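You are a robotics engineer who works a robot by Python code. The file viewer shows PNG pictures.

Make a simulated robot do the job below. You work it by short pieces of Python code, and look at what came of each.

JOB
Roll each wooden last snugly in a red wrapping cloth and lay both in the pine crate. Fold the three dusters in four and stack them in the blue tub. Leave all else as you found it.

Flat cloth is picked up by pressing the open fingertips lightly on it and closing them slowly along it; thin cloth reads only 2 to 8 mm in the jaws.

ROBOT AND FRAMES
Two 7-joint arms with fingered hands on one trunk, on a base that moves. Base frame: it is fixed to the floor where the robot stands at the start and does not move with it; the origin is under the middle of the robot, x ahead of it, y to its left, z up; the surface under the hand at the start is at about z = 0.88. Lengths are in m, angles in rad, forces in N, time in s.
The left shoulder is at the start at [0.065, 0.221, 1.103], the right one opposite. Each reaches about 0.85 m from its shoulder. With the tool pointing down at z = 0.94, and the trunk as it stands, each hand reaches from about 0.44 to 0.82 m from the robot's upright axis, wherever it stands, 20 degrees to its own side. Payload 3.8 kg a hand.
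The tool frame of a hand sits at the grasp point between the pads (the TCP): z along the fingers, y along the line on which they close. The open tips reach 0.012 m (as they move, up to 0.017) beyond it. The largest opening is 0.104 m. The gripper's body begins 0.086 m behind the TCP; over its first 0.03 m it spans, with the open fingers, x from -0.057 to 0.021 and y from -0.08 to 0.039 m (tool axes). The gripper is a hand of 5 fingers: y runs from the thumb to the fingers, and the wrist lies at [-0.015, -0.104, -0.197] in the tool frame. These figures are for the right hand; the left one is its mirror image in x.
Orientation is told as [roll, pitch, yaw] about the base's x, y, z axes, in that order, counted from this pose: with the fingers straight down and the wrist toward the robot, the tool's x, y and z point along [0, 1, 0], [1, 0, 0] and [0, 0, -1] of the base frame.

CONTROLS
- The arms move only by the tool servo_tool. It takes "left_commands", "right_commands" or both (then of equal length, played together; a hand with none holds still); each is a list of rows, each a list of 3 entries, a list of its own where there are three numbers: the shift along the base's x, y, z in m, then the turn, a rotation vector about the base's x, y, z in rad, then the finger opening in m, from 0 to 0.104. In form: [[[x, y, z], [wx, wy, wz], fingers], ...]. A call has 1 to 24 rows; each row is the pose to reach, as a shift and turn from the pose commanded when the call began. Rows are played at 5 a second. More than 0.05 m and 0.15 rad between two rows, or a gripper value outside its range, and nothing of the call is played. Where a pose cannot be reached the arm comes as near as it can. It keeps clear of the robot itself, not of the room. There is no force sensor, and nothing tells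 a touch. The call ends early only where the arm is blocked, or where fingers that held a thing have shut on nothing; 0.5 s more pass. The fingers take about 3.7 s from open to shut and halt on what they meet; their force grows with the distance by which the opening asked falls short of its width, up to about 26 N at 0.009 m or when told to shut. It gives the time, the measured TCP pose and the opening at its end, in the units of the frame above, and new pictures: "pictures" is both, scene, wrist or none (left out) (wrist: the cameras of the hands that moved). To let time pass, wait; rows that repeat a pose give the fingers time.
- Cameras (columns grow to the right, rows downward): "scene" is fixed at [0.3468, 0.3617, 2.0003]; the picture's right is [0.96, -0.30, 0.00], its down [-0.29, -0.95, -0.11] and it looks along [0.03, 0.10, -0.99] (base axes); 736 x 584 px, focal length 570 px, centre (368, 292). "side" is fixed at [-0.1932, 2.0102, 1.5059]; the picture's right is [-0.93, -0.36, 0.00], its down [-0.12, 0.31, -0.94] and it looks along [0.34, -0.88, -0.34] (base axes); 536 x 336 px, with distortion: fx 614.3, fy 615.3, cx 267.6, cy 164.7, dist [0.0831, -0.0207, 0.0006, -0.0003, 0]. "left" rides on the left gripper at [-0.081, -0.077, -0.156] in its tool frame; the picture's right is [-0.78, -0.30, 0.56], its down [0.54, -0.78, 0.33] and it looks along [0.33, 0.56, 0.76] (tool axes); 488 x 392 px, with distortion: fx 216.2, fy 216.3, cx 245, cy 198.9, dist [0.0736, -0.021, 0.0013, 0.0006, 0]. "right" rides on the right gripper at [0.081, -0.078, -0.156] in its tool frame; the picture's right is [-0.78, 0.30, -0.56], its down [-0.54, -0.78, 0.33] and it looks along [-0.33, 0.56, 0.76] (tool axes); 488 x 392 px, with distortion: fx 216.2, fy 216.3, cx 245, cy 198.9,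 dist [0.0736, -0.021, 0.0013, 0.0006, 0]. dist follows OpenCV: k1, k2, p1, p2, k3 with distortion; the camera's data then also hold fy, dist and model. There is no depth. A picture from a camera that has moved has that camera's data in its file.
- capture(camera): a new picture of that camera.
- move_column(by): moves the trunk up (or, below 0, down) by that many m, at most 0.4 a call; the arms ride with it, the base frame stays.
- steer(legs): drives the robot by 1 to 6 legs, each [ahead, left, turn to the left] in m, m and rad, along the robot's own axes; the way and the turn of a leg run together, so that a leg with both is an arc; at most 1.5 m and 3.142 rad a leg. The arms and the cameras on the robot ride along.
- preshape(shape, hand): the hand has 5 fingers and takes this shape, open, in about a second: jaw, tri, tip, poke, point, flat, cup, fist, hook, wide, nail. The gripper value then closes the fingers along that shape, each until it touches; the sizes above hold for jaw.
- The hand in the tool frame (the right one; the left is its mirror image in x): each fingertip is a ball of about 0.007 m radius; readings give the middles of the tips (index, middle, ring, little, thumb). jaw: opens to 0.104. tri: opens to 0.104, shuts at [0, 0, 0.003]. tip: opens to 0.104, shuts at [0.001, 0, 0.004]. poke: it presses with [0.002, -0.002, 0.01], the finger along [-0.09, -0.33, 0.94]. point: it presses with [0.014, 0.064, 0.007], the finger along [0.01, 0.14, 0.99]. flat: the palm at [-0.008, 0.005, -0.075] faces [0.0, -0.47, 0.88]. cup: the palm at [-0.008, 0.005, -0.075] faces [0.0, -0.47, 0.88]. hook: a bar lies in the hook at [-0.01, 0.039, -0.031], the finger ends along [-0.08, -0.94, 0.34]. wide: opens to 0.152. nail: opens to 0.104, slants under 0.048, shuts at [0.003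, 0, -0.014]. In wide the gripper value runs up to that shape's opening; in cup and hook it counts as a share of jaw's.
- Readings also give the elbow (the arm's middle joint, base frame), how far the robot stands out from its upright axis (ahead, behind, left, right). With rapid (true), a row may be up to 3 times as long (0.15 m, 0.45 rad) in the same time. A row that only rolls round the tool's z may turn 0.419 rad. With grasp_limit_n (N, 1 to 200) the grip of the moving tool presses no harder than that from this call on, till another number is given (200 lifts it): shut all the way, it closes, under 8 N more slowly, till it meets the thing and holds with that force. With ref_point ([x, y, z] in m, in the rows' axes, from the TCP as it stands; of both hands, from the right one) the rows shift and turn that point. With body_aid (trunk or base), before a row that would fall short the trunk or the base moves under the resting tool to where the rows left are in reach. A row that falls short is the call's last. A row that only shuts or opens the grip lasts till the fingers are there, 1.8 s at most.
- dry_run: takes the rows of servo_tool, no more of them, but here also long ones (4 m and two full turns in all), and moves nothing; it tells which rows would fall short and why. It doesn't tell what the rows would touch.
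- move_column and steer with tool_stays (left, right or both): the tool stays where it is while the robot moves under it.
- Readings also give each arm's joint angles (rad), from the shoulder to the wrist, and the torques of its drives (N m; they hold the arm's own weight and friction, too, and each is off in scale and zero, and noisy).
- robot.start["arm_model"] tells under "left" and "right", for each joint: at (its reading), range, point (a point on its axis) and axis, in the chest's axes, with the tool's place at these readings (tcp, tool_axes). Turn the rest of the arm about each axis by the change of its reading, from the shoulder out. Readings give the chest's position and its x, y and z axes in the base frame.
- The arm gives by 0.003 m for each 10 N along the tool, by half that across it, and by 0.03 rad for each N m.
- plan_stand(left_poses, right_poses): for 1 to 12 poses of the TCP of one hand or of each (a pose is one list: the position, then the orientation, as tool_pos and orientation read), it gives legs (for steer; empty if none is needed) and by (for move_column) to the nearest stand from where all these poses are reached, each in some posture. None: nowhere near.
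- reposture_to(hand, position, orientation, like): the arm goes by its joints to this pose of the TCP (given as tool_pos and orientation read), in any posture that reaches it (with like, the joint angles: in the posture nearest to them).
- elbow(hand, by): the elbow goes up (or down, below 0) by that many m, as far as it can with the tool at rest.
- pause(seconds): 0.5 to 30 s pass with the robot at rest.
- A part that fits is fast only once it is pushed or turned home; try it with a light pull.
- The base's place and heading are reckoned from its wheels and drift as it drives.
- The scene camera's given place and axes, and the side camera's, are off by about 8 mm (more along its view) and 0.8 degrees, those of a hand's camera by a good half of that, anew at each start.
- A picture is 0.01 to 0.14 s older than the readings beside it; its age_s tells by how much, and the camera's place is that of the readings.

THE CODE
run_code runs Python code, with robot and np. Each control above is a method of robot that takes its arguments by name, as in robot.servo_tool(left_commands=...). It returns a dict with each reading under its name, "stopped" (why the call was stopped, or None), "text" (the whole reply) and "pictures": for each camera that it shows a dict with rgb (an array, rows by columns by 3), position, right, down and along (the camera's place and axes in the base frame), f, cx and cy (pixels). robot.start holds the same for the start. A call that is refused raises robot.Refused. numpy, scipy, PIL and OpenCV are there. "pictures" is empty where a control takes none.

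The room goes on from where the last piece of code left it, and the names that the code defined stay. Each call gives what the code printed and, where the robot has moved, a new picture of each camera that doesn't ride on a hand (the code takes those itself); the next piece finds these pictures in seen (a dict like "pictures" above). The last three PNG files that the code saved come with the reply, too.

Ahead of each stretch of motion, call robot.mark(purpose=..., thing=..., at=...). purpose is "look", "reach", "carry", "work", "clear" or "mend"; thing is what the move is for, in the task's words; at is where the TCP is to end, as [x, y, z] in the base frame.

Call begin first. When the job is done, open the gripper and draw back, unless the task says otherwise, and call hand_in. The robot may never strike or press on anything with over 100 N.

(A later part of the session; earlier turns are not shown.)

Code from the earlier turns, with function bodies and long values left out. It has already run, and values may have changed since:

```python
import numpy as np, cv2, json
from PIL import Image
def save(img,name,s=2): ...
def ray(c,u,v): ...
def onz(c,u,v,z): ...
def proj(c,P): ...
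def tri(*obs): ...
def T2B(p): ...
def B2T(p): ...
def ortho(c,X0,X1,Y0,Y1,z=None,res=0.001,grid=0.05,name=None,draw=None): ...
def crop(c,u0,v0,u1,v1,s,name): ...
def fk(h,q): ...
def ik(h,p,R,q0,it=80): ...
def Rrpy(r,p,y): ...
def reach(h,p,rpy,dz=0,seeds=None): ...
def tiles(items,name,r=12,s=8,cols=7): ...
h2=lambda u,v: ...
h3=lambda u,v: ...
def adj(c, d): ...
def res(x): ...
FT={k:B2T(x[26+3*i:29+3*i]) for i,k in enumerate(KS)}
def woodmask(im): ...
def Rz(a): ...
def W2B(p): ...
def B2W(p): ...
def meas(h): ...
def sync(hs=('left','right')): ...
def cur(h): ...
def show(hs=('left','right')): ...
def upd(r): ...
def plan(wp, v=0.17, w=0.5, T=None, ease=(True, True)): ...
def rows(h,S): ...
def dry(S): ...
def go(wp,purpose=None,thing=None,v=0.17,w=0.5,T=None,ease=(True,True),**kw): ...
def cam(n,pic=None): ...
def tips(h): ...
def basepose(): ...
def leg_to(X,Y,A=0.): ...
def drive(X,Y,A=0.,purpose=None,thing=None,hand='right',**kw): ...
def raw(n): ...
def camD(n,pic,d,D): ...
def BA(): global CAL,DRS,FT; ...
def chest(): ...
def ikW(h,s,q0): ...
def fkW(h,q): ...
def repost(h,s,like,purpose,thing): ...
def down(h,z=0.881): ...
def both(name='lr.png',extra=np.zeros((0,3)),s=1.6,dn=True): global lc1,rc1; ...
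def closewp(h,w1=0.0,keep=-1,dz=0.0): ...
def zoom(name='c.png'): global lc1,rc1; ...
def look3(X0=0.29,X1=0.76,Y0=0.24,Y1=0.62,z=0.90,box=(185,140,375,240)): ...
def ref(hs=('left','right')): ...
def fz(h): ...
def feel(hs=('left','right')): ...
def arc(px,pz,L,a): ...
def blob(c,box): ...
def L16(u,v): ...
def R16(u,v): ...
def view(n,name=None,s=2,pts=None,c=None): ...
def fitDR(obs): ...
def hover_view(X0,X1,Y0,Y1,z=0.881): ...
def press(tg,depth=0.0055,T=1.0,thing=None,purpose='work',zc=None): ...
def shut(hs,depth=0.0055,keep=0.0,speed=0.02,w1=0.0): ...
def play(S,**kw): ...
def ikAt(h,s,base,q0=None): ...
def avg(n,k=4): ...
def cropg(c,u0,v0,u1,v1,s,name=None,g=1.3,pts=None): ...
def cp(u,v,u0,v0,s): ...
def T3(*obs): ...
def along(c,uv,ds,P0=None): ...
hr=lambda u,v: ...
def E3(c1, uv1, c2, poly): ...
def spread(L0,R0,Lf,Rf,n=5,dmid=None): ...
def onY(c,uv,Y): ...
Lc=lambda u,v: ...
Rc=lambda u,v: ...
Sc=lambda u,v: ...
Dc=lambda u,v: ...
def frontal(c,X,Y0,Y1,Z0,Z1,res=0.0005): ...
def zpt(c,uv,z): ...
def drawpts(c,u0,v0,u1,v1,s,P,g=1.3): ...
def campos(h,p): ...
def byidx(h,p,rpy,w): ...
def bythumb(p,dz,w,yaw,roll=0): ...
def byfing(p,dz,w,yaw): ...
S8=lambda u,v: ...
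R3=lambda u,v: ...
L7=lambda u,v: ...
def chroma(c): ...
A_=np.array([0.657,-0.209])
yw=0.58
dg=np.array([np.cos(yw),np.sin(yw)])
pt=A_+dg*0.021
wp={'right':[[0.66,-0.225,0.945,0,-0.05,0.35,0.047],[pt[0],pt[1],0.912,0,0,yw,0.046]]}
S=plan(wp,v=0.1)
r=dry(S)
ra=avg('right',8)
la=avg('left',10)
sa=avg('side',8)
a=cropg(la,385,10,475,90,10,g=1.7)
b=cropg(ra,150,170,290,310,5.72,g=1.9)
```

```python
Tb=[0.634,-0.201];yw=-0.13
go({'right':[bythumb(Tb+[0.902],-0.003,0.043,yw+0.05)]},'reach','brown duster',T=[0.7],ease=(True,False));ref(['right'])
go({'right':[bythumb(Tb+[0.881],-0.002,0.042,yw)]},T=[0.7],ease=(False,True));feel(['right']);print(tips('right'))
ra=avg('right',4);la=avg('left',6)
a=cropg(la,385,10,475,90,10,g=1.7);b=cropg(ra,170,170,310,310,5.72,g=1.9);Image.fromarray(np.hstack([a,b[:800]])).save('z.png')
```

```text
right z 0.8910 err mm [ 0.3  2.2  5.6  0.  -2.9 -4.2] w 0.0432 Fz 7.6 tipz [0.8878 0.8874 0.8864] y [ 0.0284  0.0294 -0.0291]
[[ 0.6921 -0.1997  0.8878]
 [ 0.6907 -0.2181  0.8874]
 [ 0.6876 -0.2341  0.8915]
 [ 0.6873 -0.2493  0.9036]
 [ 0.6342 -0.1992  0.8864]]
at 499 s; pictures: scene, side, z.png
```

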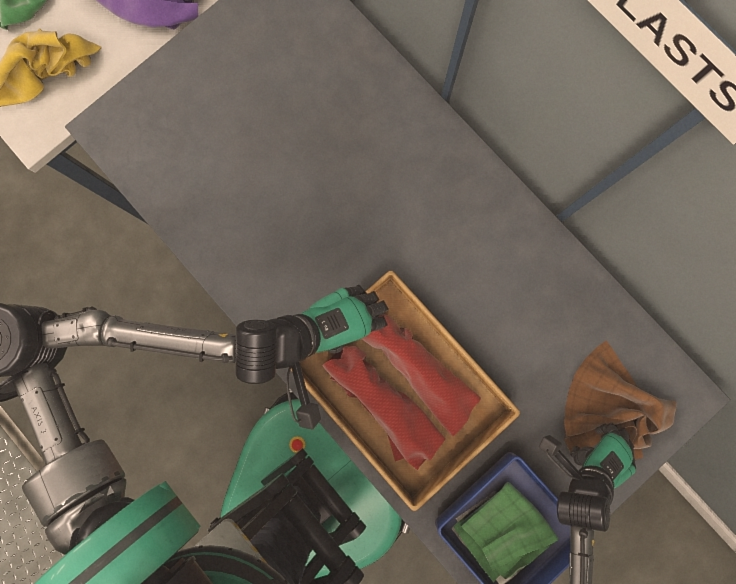

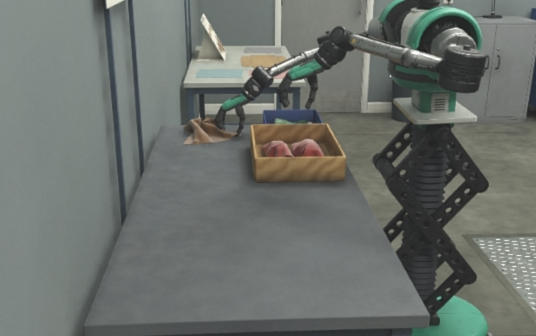

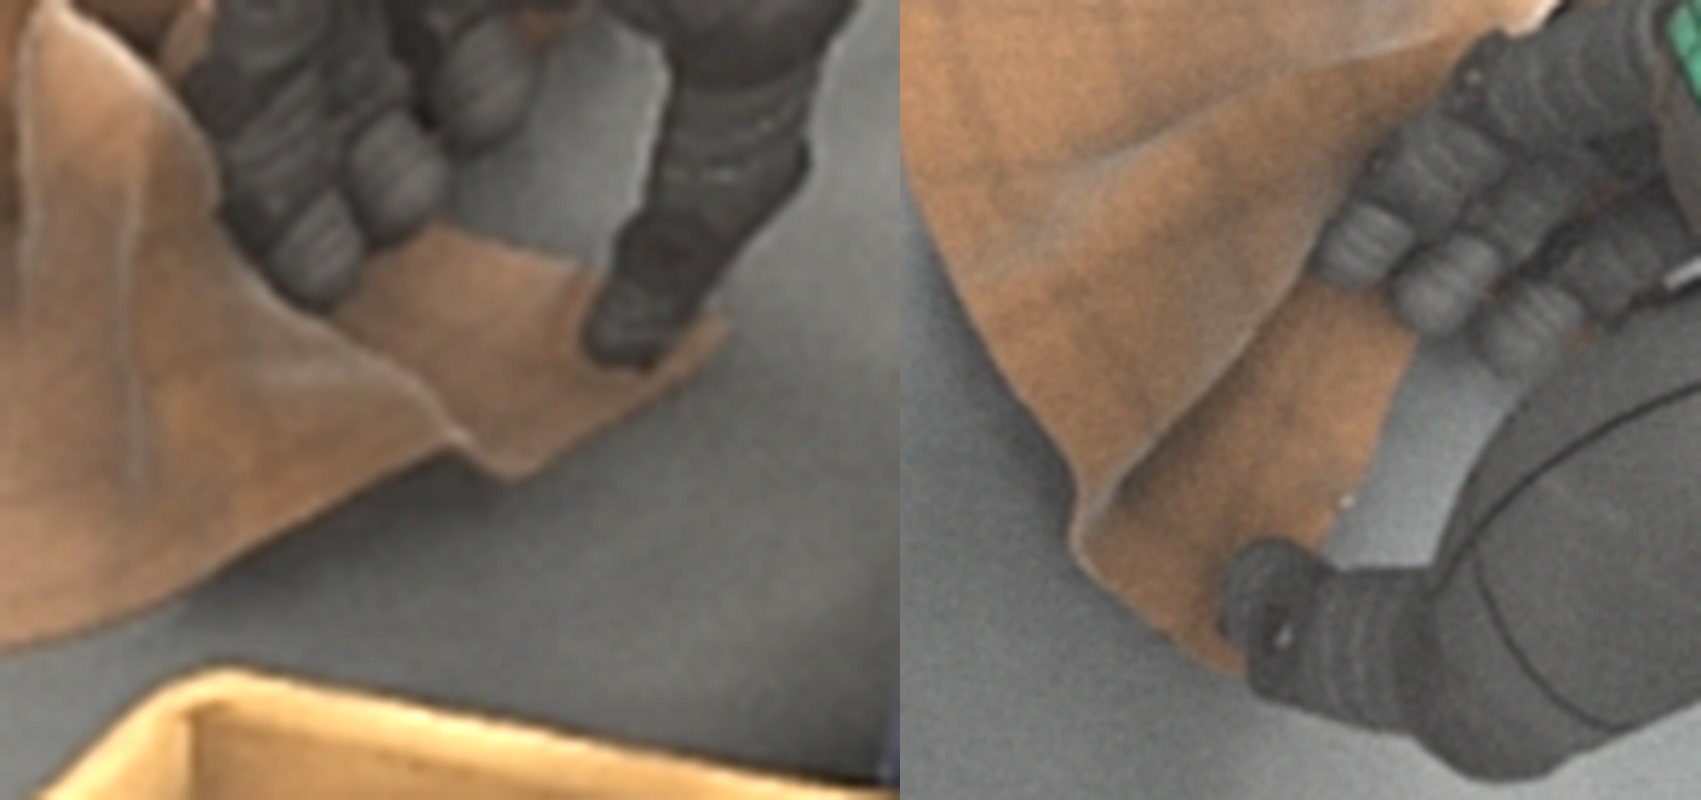

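```python
go({'right':[bythumb(Tb+[0.881],-0.0006,0.040,yw),bythumb(Tb+[0.881],-0.0007,0.028,yw),bythumb(Tb+[0.8812],-0.001,0.015,yw)]},'reach','brown duster',T=[0.4,0.6,0.6],ease=(False,False));feel(['right']);print(tips('right'))
ra=avg('right',4);la=avg('left',6)
a=cropg(la,385,10,475,90,10,g=1.7);b=cropg(ra,170,170,310,310,5.72,g=1.9);Image.fromarray(np.hstack([a,b[:800]])).save('z.png')
```

```text
right z 0.8882 err mm [ 0.8  2.5  3.1 -3.  -1.7 -3.2] w 0.0146 Fz 5.0 tipz [0.8868 0.8873 0.8885] y [ 0.0087  0.0119 -0.0061]
[[ 0.6595 -0.1964  0.8868]
 [ 0.6605 -0.2131  0.8873]
 [ 0.6552 -0.2293  0.8887]
 [ 0.6553 -0.2448  0.9002]
 [ 0.6442 -0.1983  0.8885]]
at 501 s; pictures: scene, side, z.png
```

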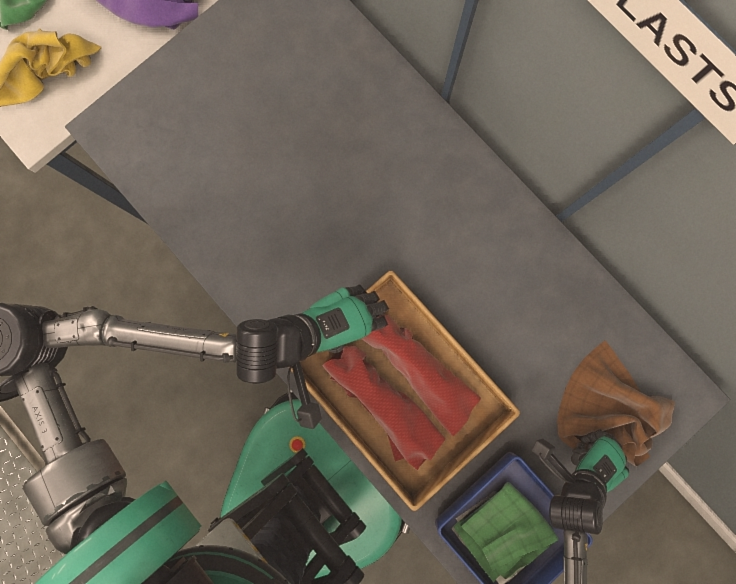

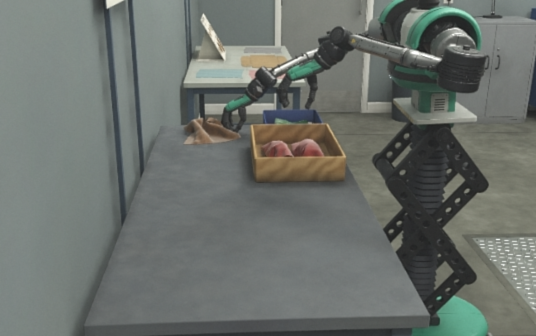

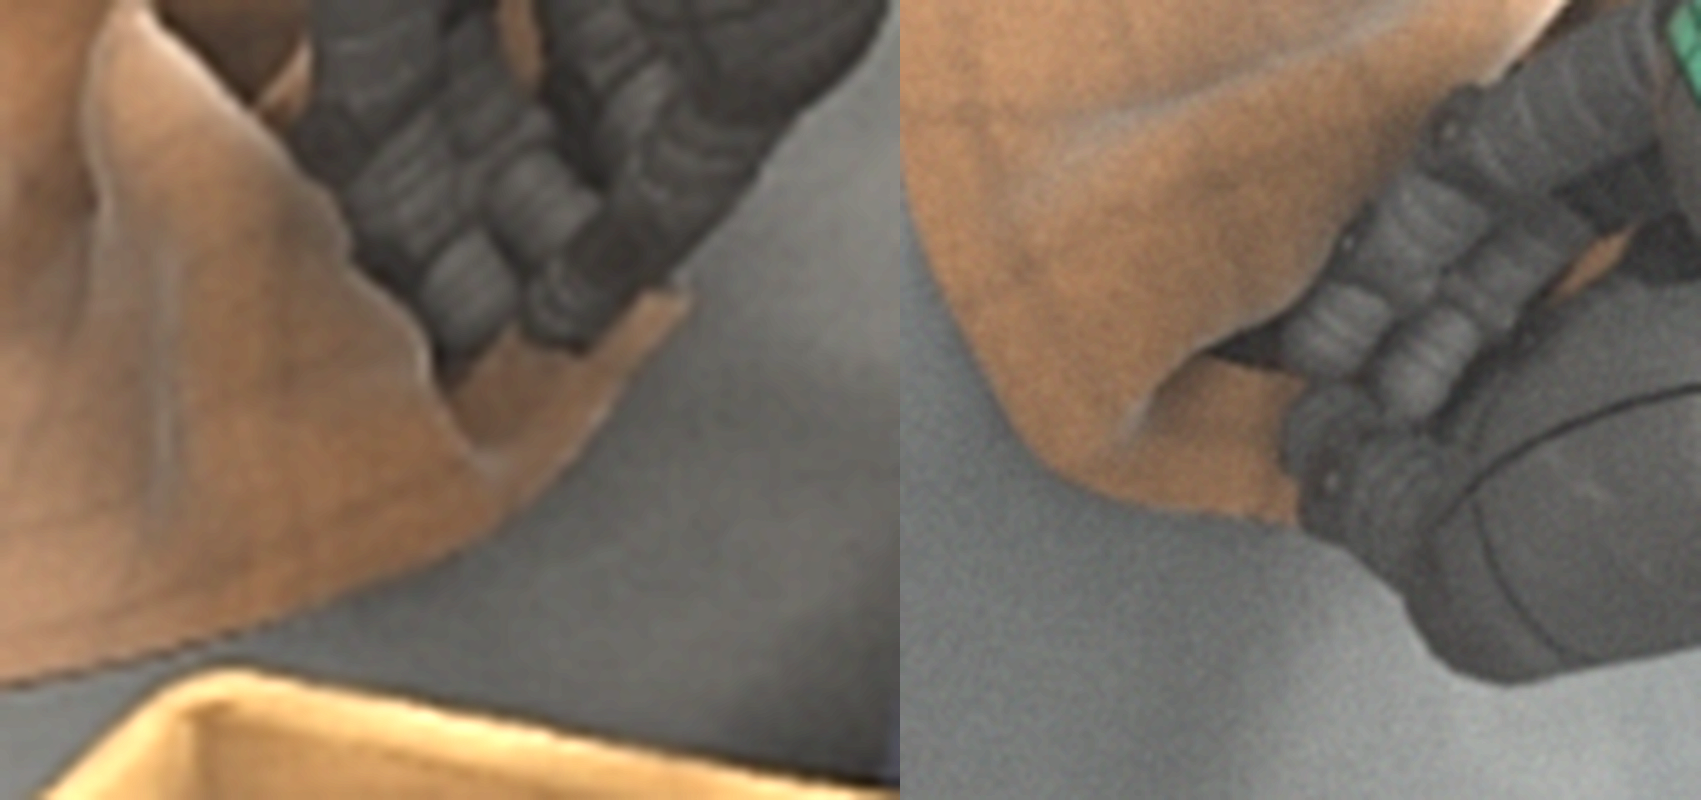

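```python
c=cur('right')
go({'right':[[c[0],c[1],0.902,0,-0.06,yw,0.02],[c[0]-0.004,c[1],0.922,0,-0.06,yw,0.046]]},'mend','brown duster',T=[0.5,0.9])
ra=avg('right',8);la=avg('left',10);ca=avg('scene',4);sa=avg('side',8)
a=cropg(la,385,10,475,90,10,g=1.7);b=cropg(ra,150,170,290,310,5.72,g=1.9);Image.fromarray(np.hstack([a,b[:800]])).save('z.png');print(tips('right'))
ortho(ra,0.60,0.74,-0.26,-0.10,z=0.881,res=0.0002,grid=0.02,name='o.png',draw=tips('right')[[0,1,2,4]]);cropg(sa,180,105,260,150,13,'z3.png');
```

```text
[[ 0.6765 -0.199   0.9202]
 [ 0.675  -0.2159  0.9203]
 [ 0.6726 -0.2334  0.924 ]
 [ 0.671  -0.2475  0.9372]
 [ 0.6145 -0.1968  0.9169]]
at 503 s; pictures: scene, side, z.png, o.png, z3.png
```

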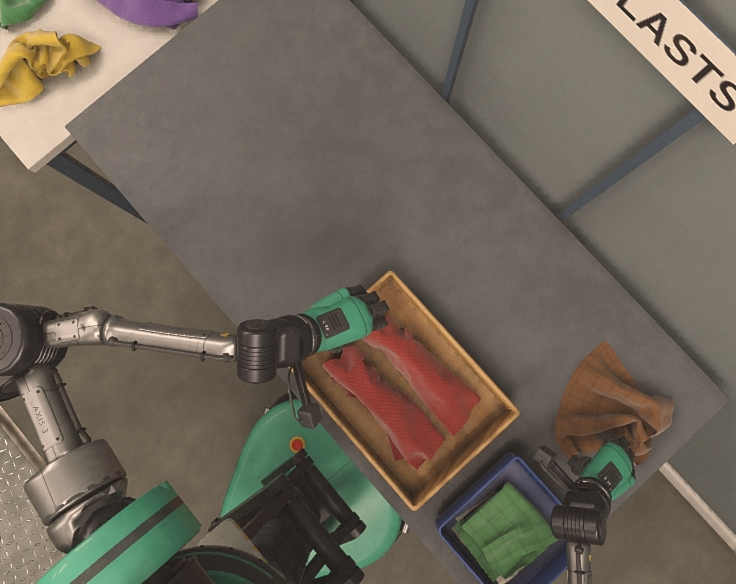

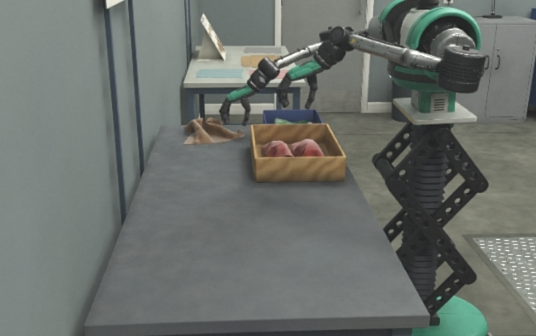

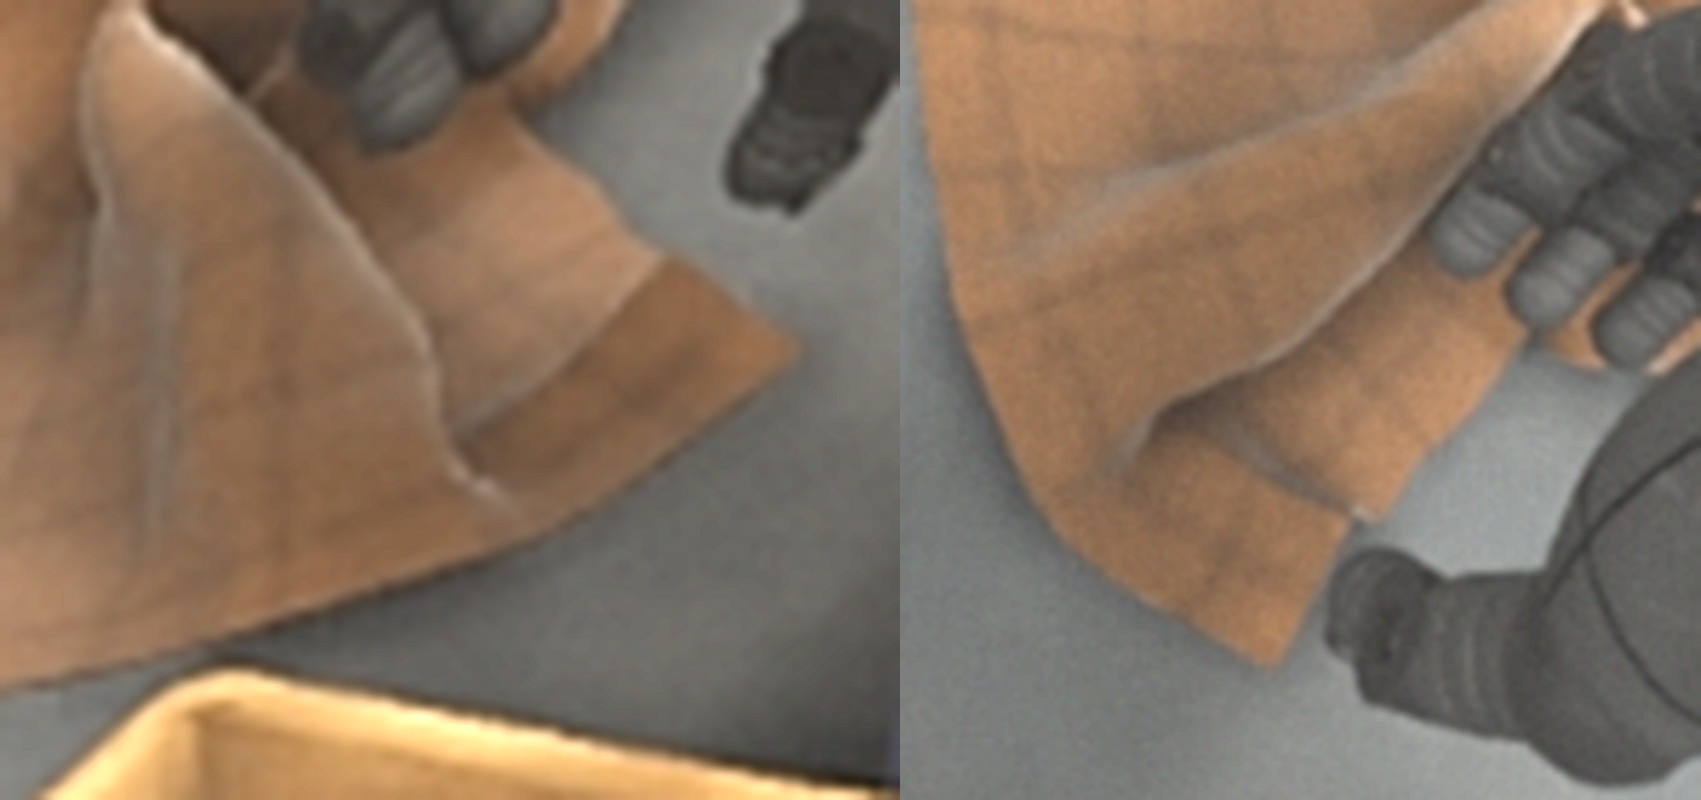

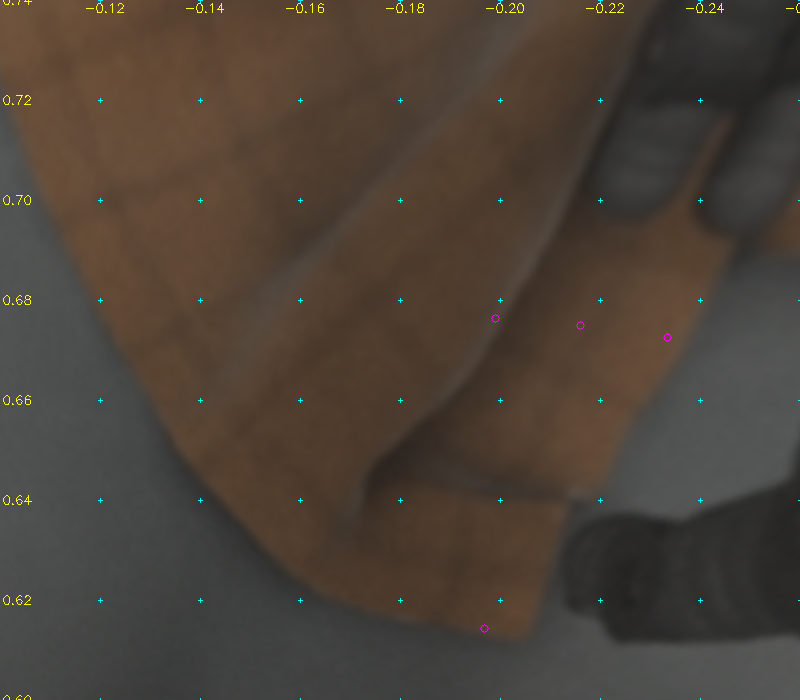

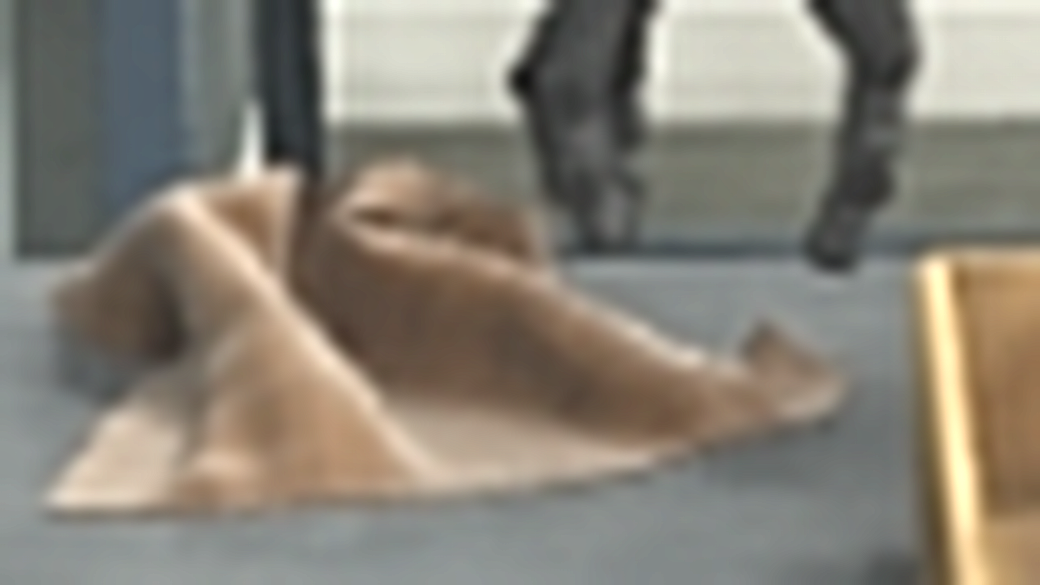

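```python
yw=-0.22
go({'right':[[0.637,-0.2005,0.905,0,-0.03,yw,0.042],[0.636,-0.2005,0.891,0,-0.03,yw,0.04]]},'reach','brown duster',T=[0.5,0.5],ease=(True,True))
go({'right':[[0.633,-0.20,0.8905,0,-0.03,yw,0.02],[0.634,-0.20,0.8905,0,-0.03,yw,0.0]]},'reach','brown duster',T=[0.8,1.0],ease=(False,False))
ra=avg('right',4);la=avg('left',6);print(tips('right'));show(['right'])
a=cropg(la,385,10,475,90,10,g=1.7);b=cropg(ra,170,170,310,310,5.72,g=1.9);Image.fromarray(np.hstack([a,b[:800]])).save('z.png')
```

```text
[[ 0.6452 -0.1954  0.8877]
 [ 0.6392 -0.2114  0.8892]
 [ 0.6331 -0.2278  0.8922]
 [ 0.6314 -0.2421  0.9039]
 [ 0.6344 -0.199   0.8921]]
t 507.8 stopped None base [0.0299, 0.0156, 0.422] chest [0.0158, 0.0065, 1.2571]
right [ 0.6334 -0.1986  0.8912 -0.005  -0.028  -0.2172] cmd [ 0.634  -0.2     0.8905  0.     -0.03   -0.22    0.    ] w 0.0065 
   q [1.213, 0.726, -1.501, 1.504, 0.632, -1.051, 1.236] tau [17.48, 1.43, 7.12, 2.11, -0.71, 0.45, -0.06] elb [ 0.2753 -0.3909  1.1641]
at 508 s; pictures: scene, side, z.png
```

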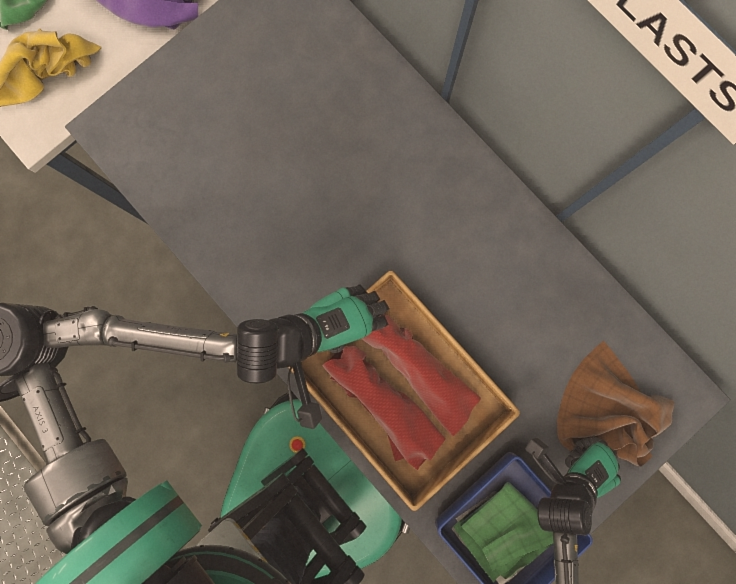

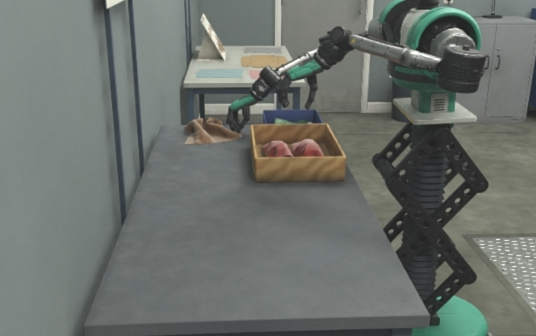

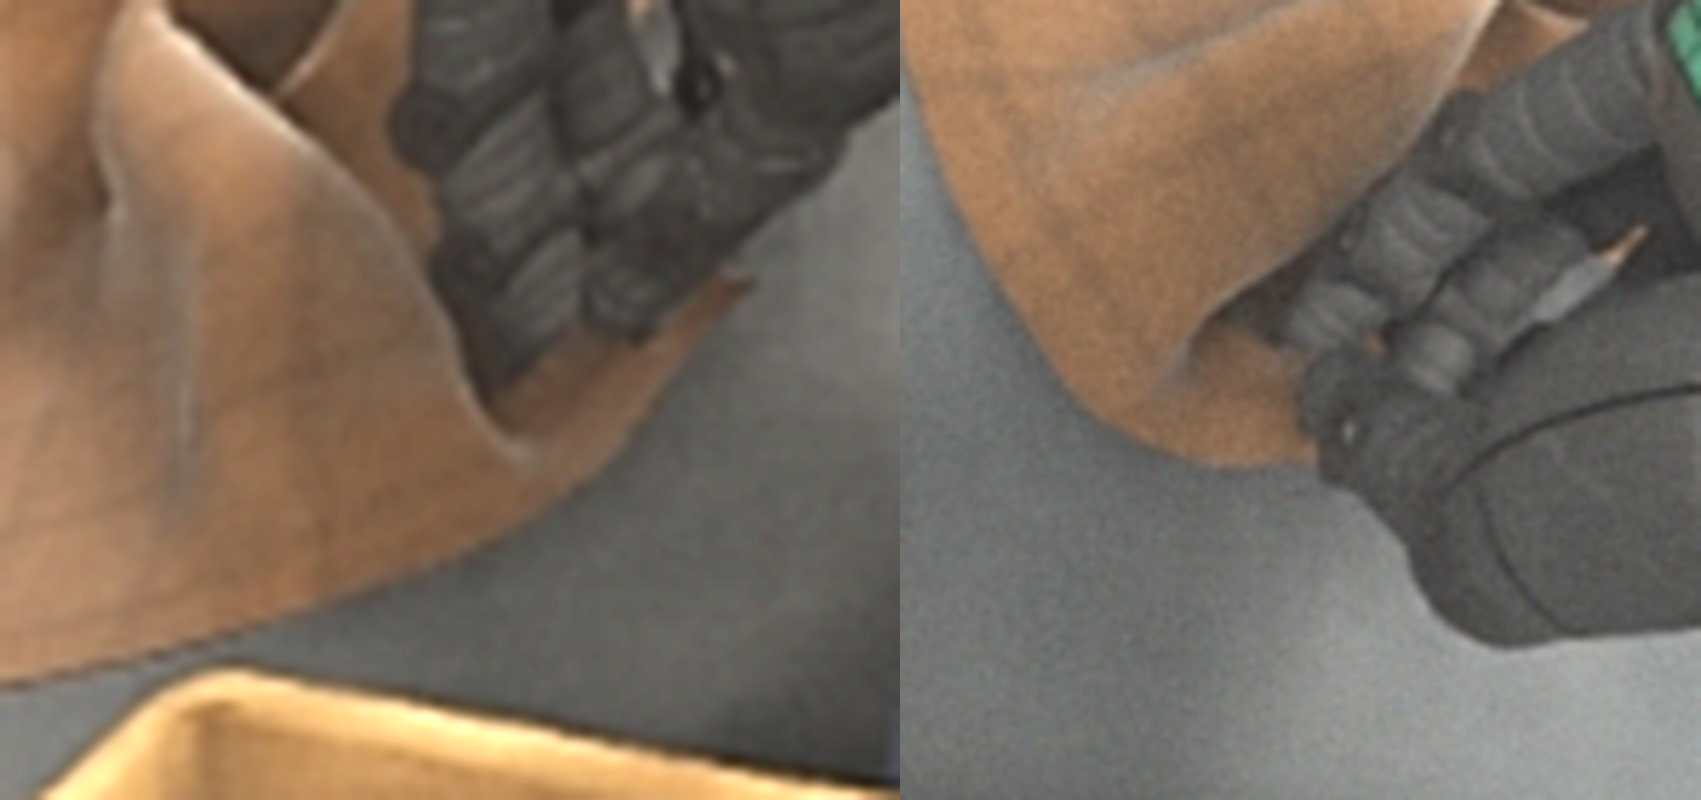

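```python
go({'right':[[0.637,-0.20,0.925,0,-0.03,yw,0.0]]},'carry','brown duster',T=[0.9])
ra=avg('right',4);la=avg('left',6);print(tips('right'));show(['right'])
a=cropg(la,385,0,475,80,10,g=1.7);b=cropg(ra,170,170,310,310,5.72,g=1.9);Image.fromarray(np.hstack([a,b[:800]])).save('z.png')
```

```text
[[ 0.6477 -0.1992  0.9224]
 [ 0.6439 -0.2121  0.924 ]
 [ 0.6359 -0.2261  0.9264]
 [ 0.6328 -0.241   0.9391]
 [ 0.6376 -0.2014  0.9277]]
t 509.3 stopped None base [0.0299, 0.0156, 0.422] chest [0.0161, 0.0067, 1.2563]
right [ 0.6373 -0.1981  0.9263 -0.005  -0.028  -0.2192] cmd [ 0.637 -0.2    0.925  0.    -0.03  -0.22   0.   ] w 0.0032 
   q [1.283, 0.745, -1.496, 1.545, 0.695, -1.103, 1.206] tau [17.12, 1.97, 6.91, 1.69, -0.72, 0.57, -0.16] elb [ 0.2784 -0.3958  1.18  ]
at 509 s; pictures: scene, side, z.png
```

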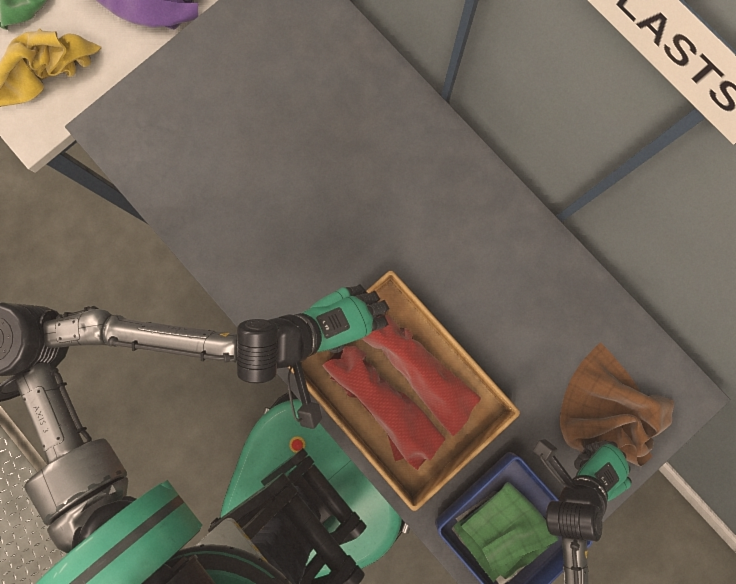

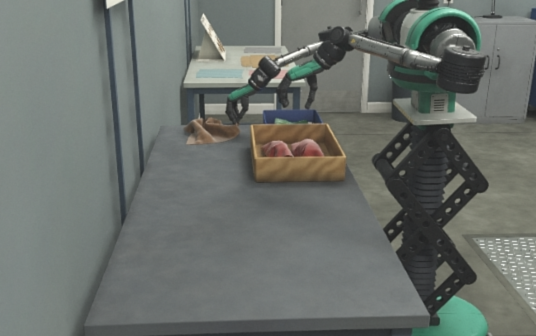

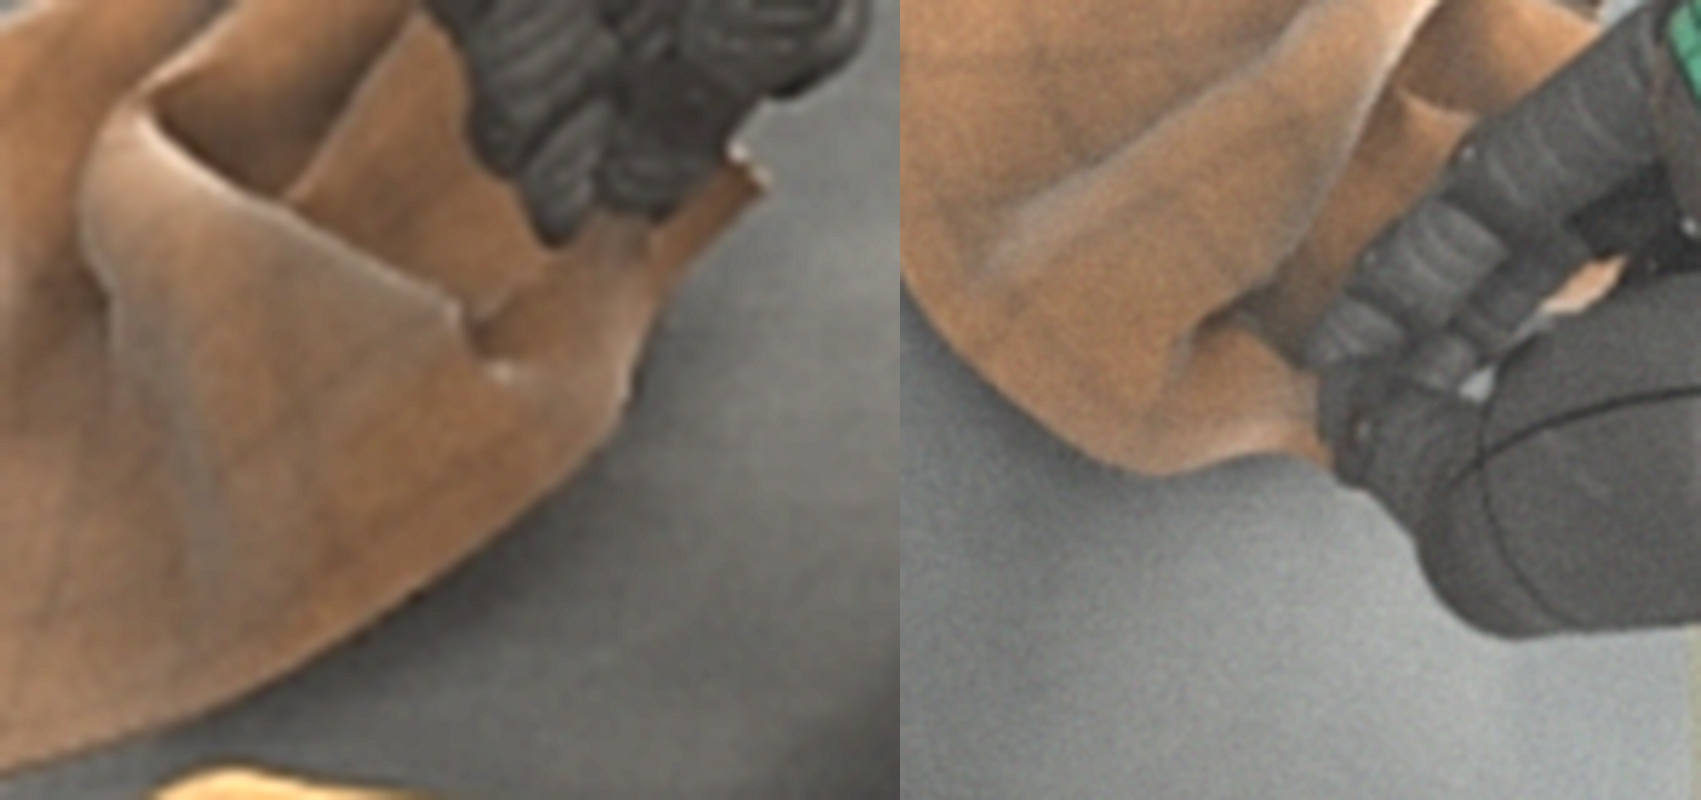

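```python
wp={'right':[[0.66,-0.205,1.0,0,-0.12,-0.1],[0.685,-0.205,1.12,0.03,-0.25,0.0],[0.675,-0.18,1.26,0.07,-0.35,0.15],[0.635,-0.04,1.345,0.1,-0.4,0.3]]}
S=plan(wp,v=0.15);r=dry(S)
if 'every row' in r['text']:
    go(wp,'carry','brown duster',v=0.15)
both('lr.png',s=2,dn=False);sa=avg('side',3);show(['right'])
cropg(sa,170,0,330,150,6,'z2.png');
```

```text
DRY 18 every row is in reach
right fingertips at the last pose, as now bent (base frame): [[0.592, 0.236, 1.346], [0.6, 0.226, 1.345], [0.608, 0.21, 1.345], [0.616, 0.198, 1.355], [0.589, 0.226, 1.347]]
t 513.4 stopped None base [0.0299, 0.0156, 0.422] chest [0.016, 0.0065, 1.2562]
right [ 0.6347 -0.0381  1.346   0.096  -0.403   0.3028] cmd [ 0.635 -0.04   1.345  0.1   -0.4    0.3    0.   ] w 0.0014 
   q [1.826, 0.559, -1.171, 1.538, 1.157, -1.199, 0.703] tau [16.92, 0.84, 6.69, 0.03, -0.62, 1.22, -0.08] elb [ 0.3107 -0.3513  1.32  ]
at 517 s; pictures: scene, side, lr.png, z2.png
```

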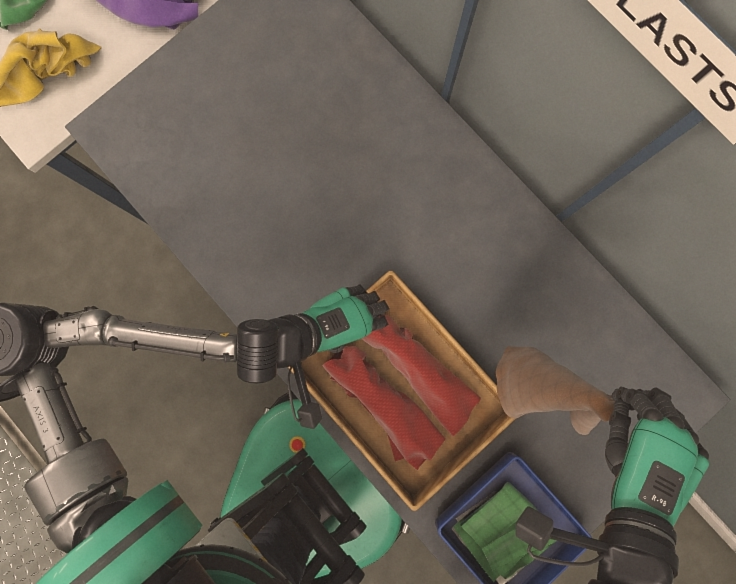

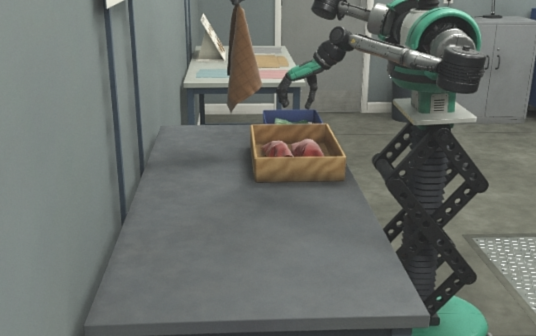

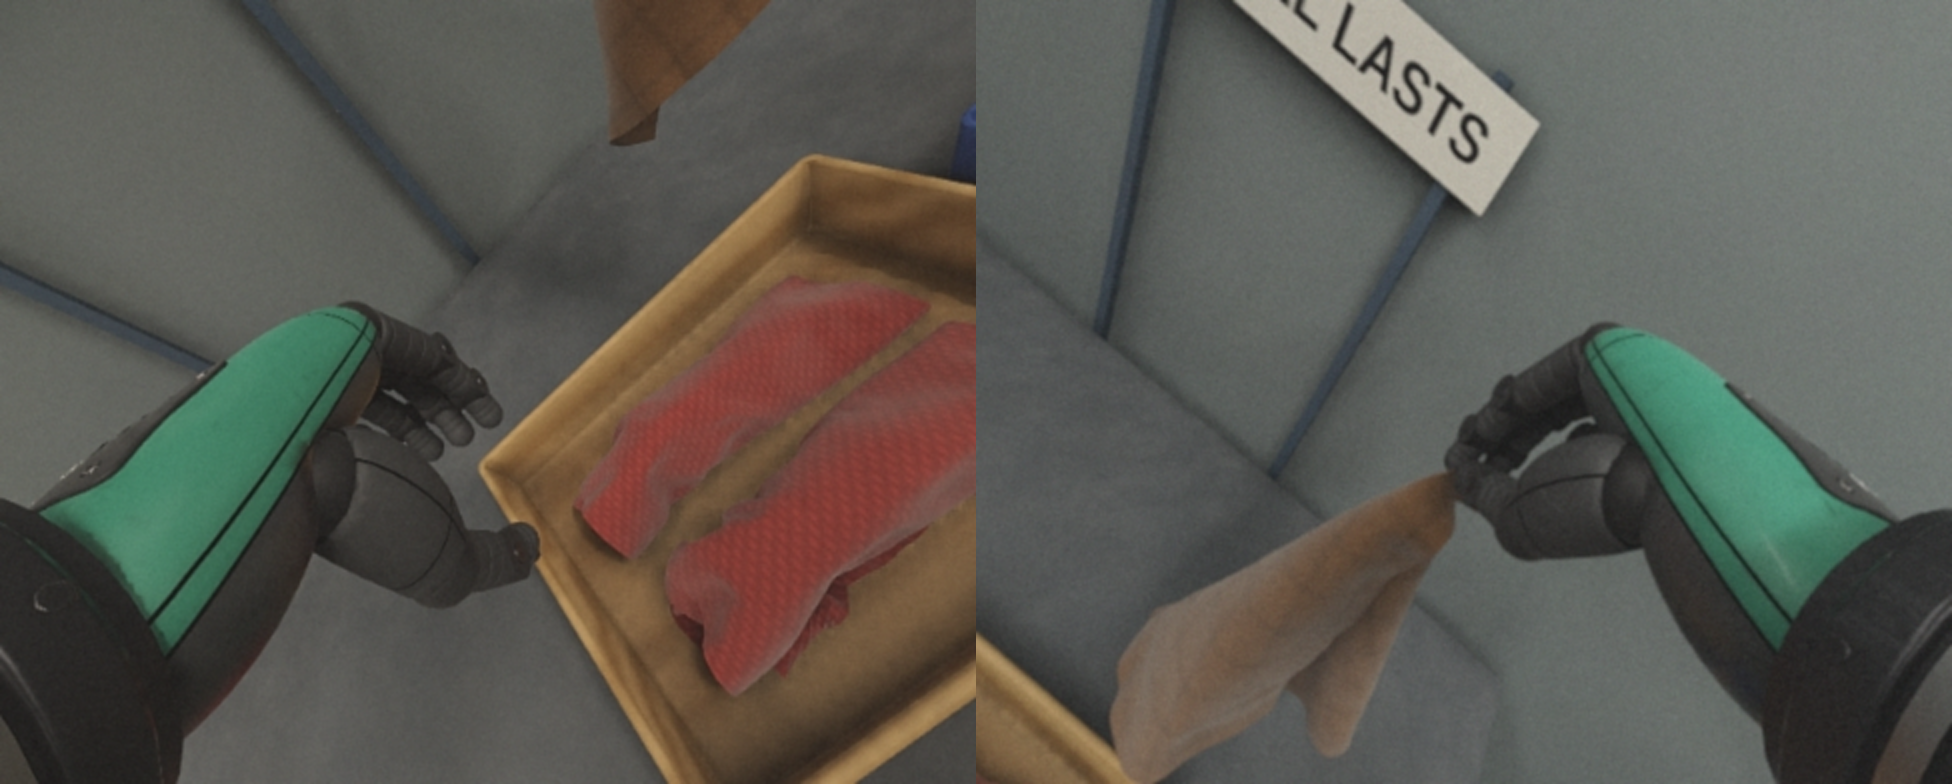

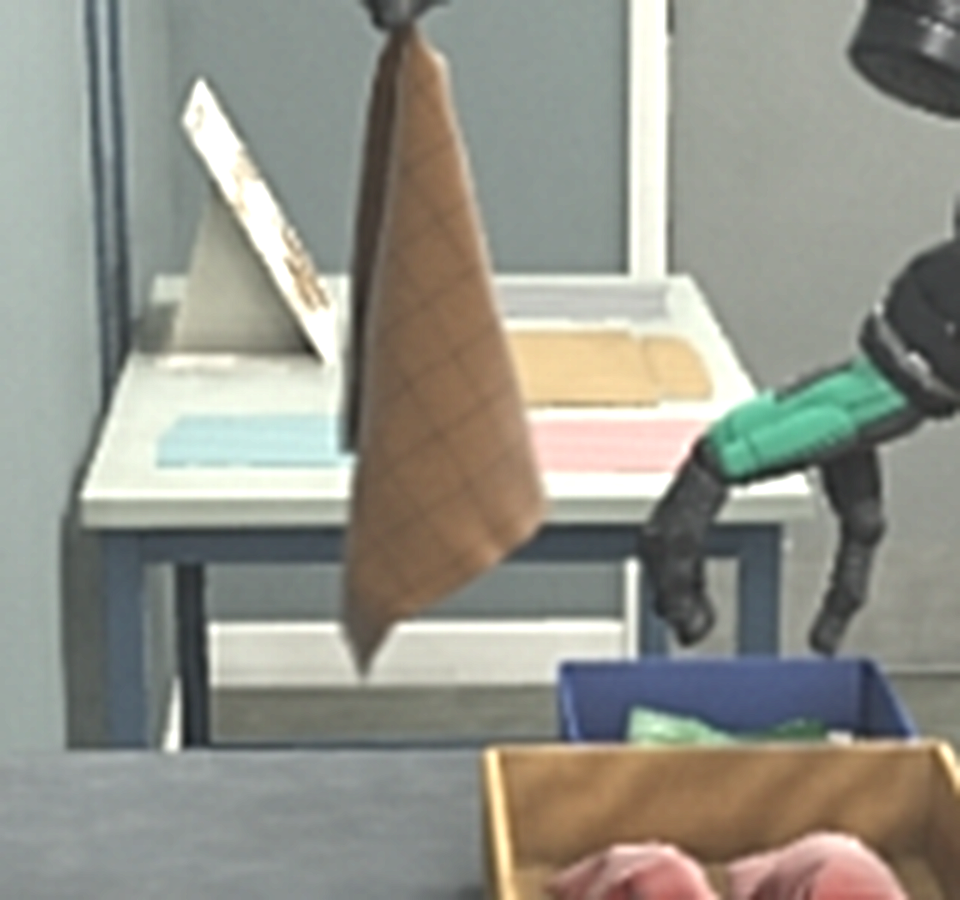

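```python
r=drive(0.045,0.585,-0.02,'carry','brown duster')
rl=raw('left');rr=raw('right');both('lr.png',s=2,dn=False,extra=np.array([FT[k] for k in ('Cfl','Cfr','Cnl','Cnr')]));show();sa=avg('side',4);ca=avg('scene',3)
cropg(sa,170,0,330,210,5,'z2.png');
```

```text
leg [-0.010250815474499563, 0.5744658799481255, 0.004231523391795194] None [ 0.036   0.5721 -0.0172]
t 521.0 stopped None base [-0.2184, 0.5194, 0.429] chest [-0.2292, 0.5153, 1.2559]
left [ 0.4741  0.8003  1.0996 -0.049  -0.103  -0.2492] cmd [ 0.4741  0.8003  1.0996 -0.049  -0.103  -0.2492  0.045 ] w 0.044 
   q [0.981, 1.477, -0.813, 2.334, 1.196, -1.066, 0.705] tau [8.7, 5.13, 7.02, -0.09, -0.42, 0.7, 0.06] elb [0.1243 1.0802 1.2419]
right [ 0.6342  0.5315  1.346   0.096  -0.403   0.3108] cmd [ 0.6342  0.5315  1.346   0.096  -0.403   0.3108  0.    ] w 0.0014 
   q [1.826, 0.557, -1.171, 1.536, 1.157, -1.197, 0.702] tau [17.54, -0.41, 6.38, -0.09, -0.66, 1.09, -0.07] elb [0.3121 0.2146 1.3201]
at 524 s; pictures: scene, side, lr.png, z2.png
```

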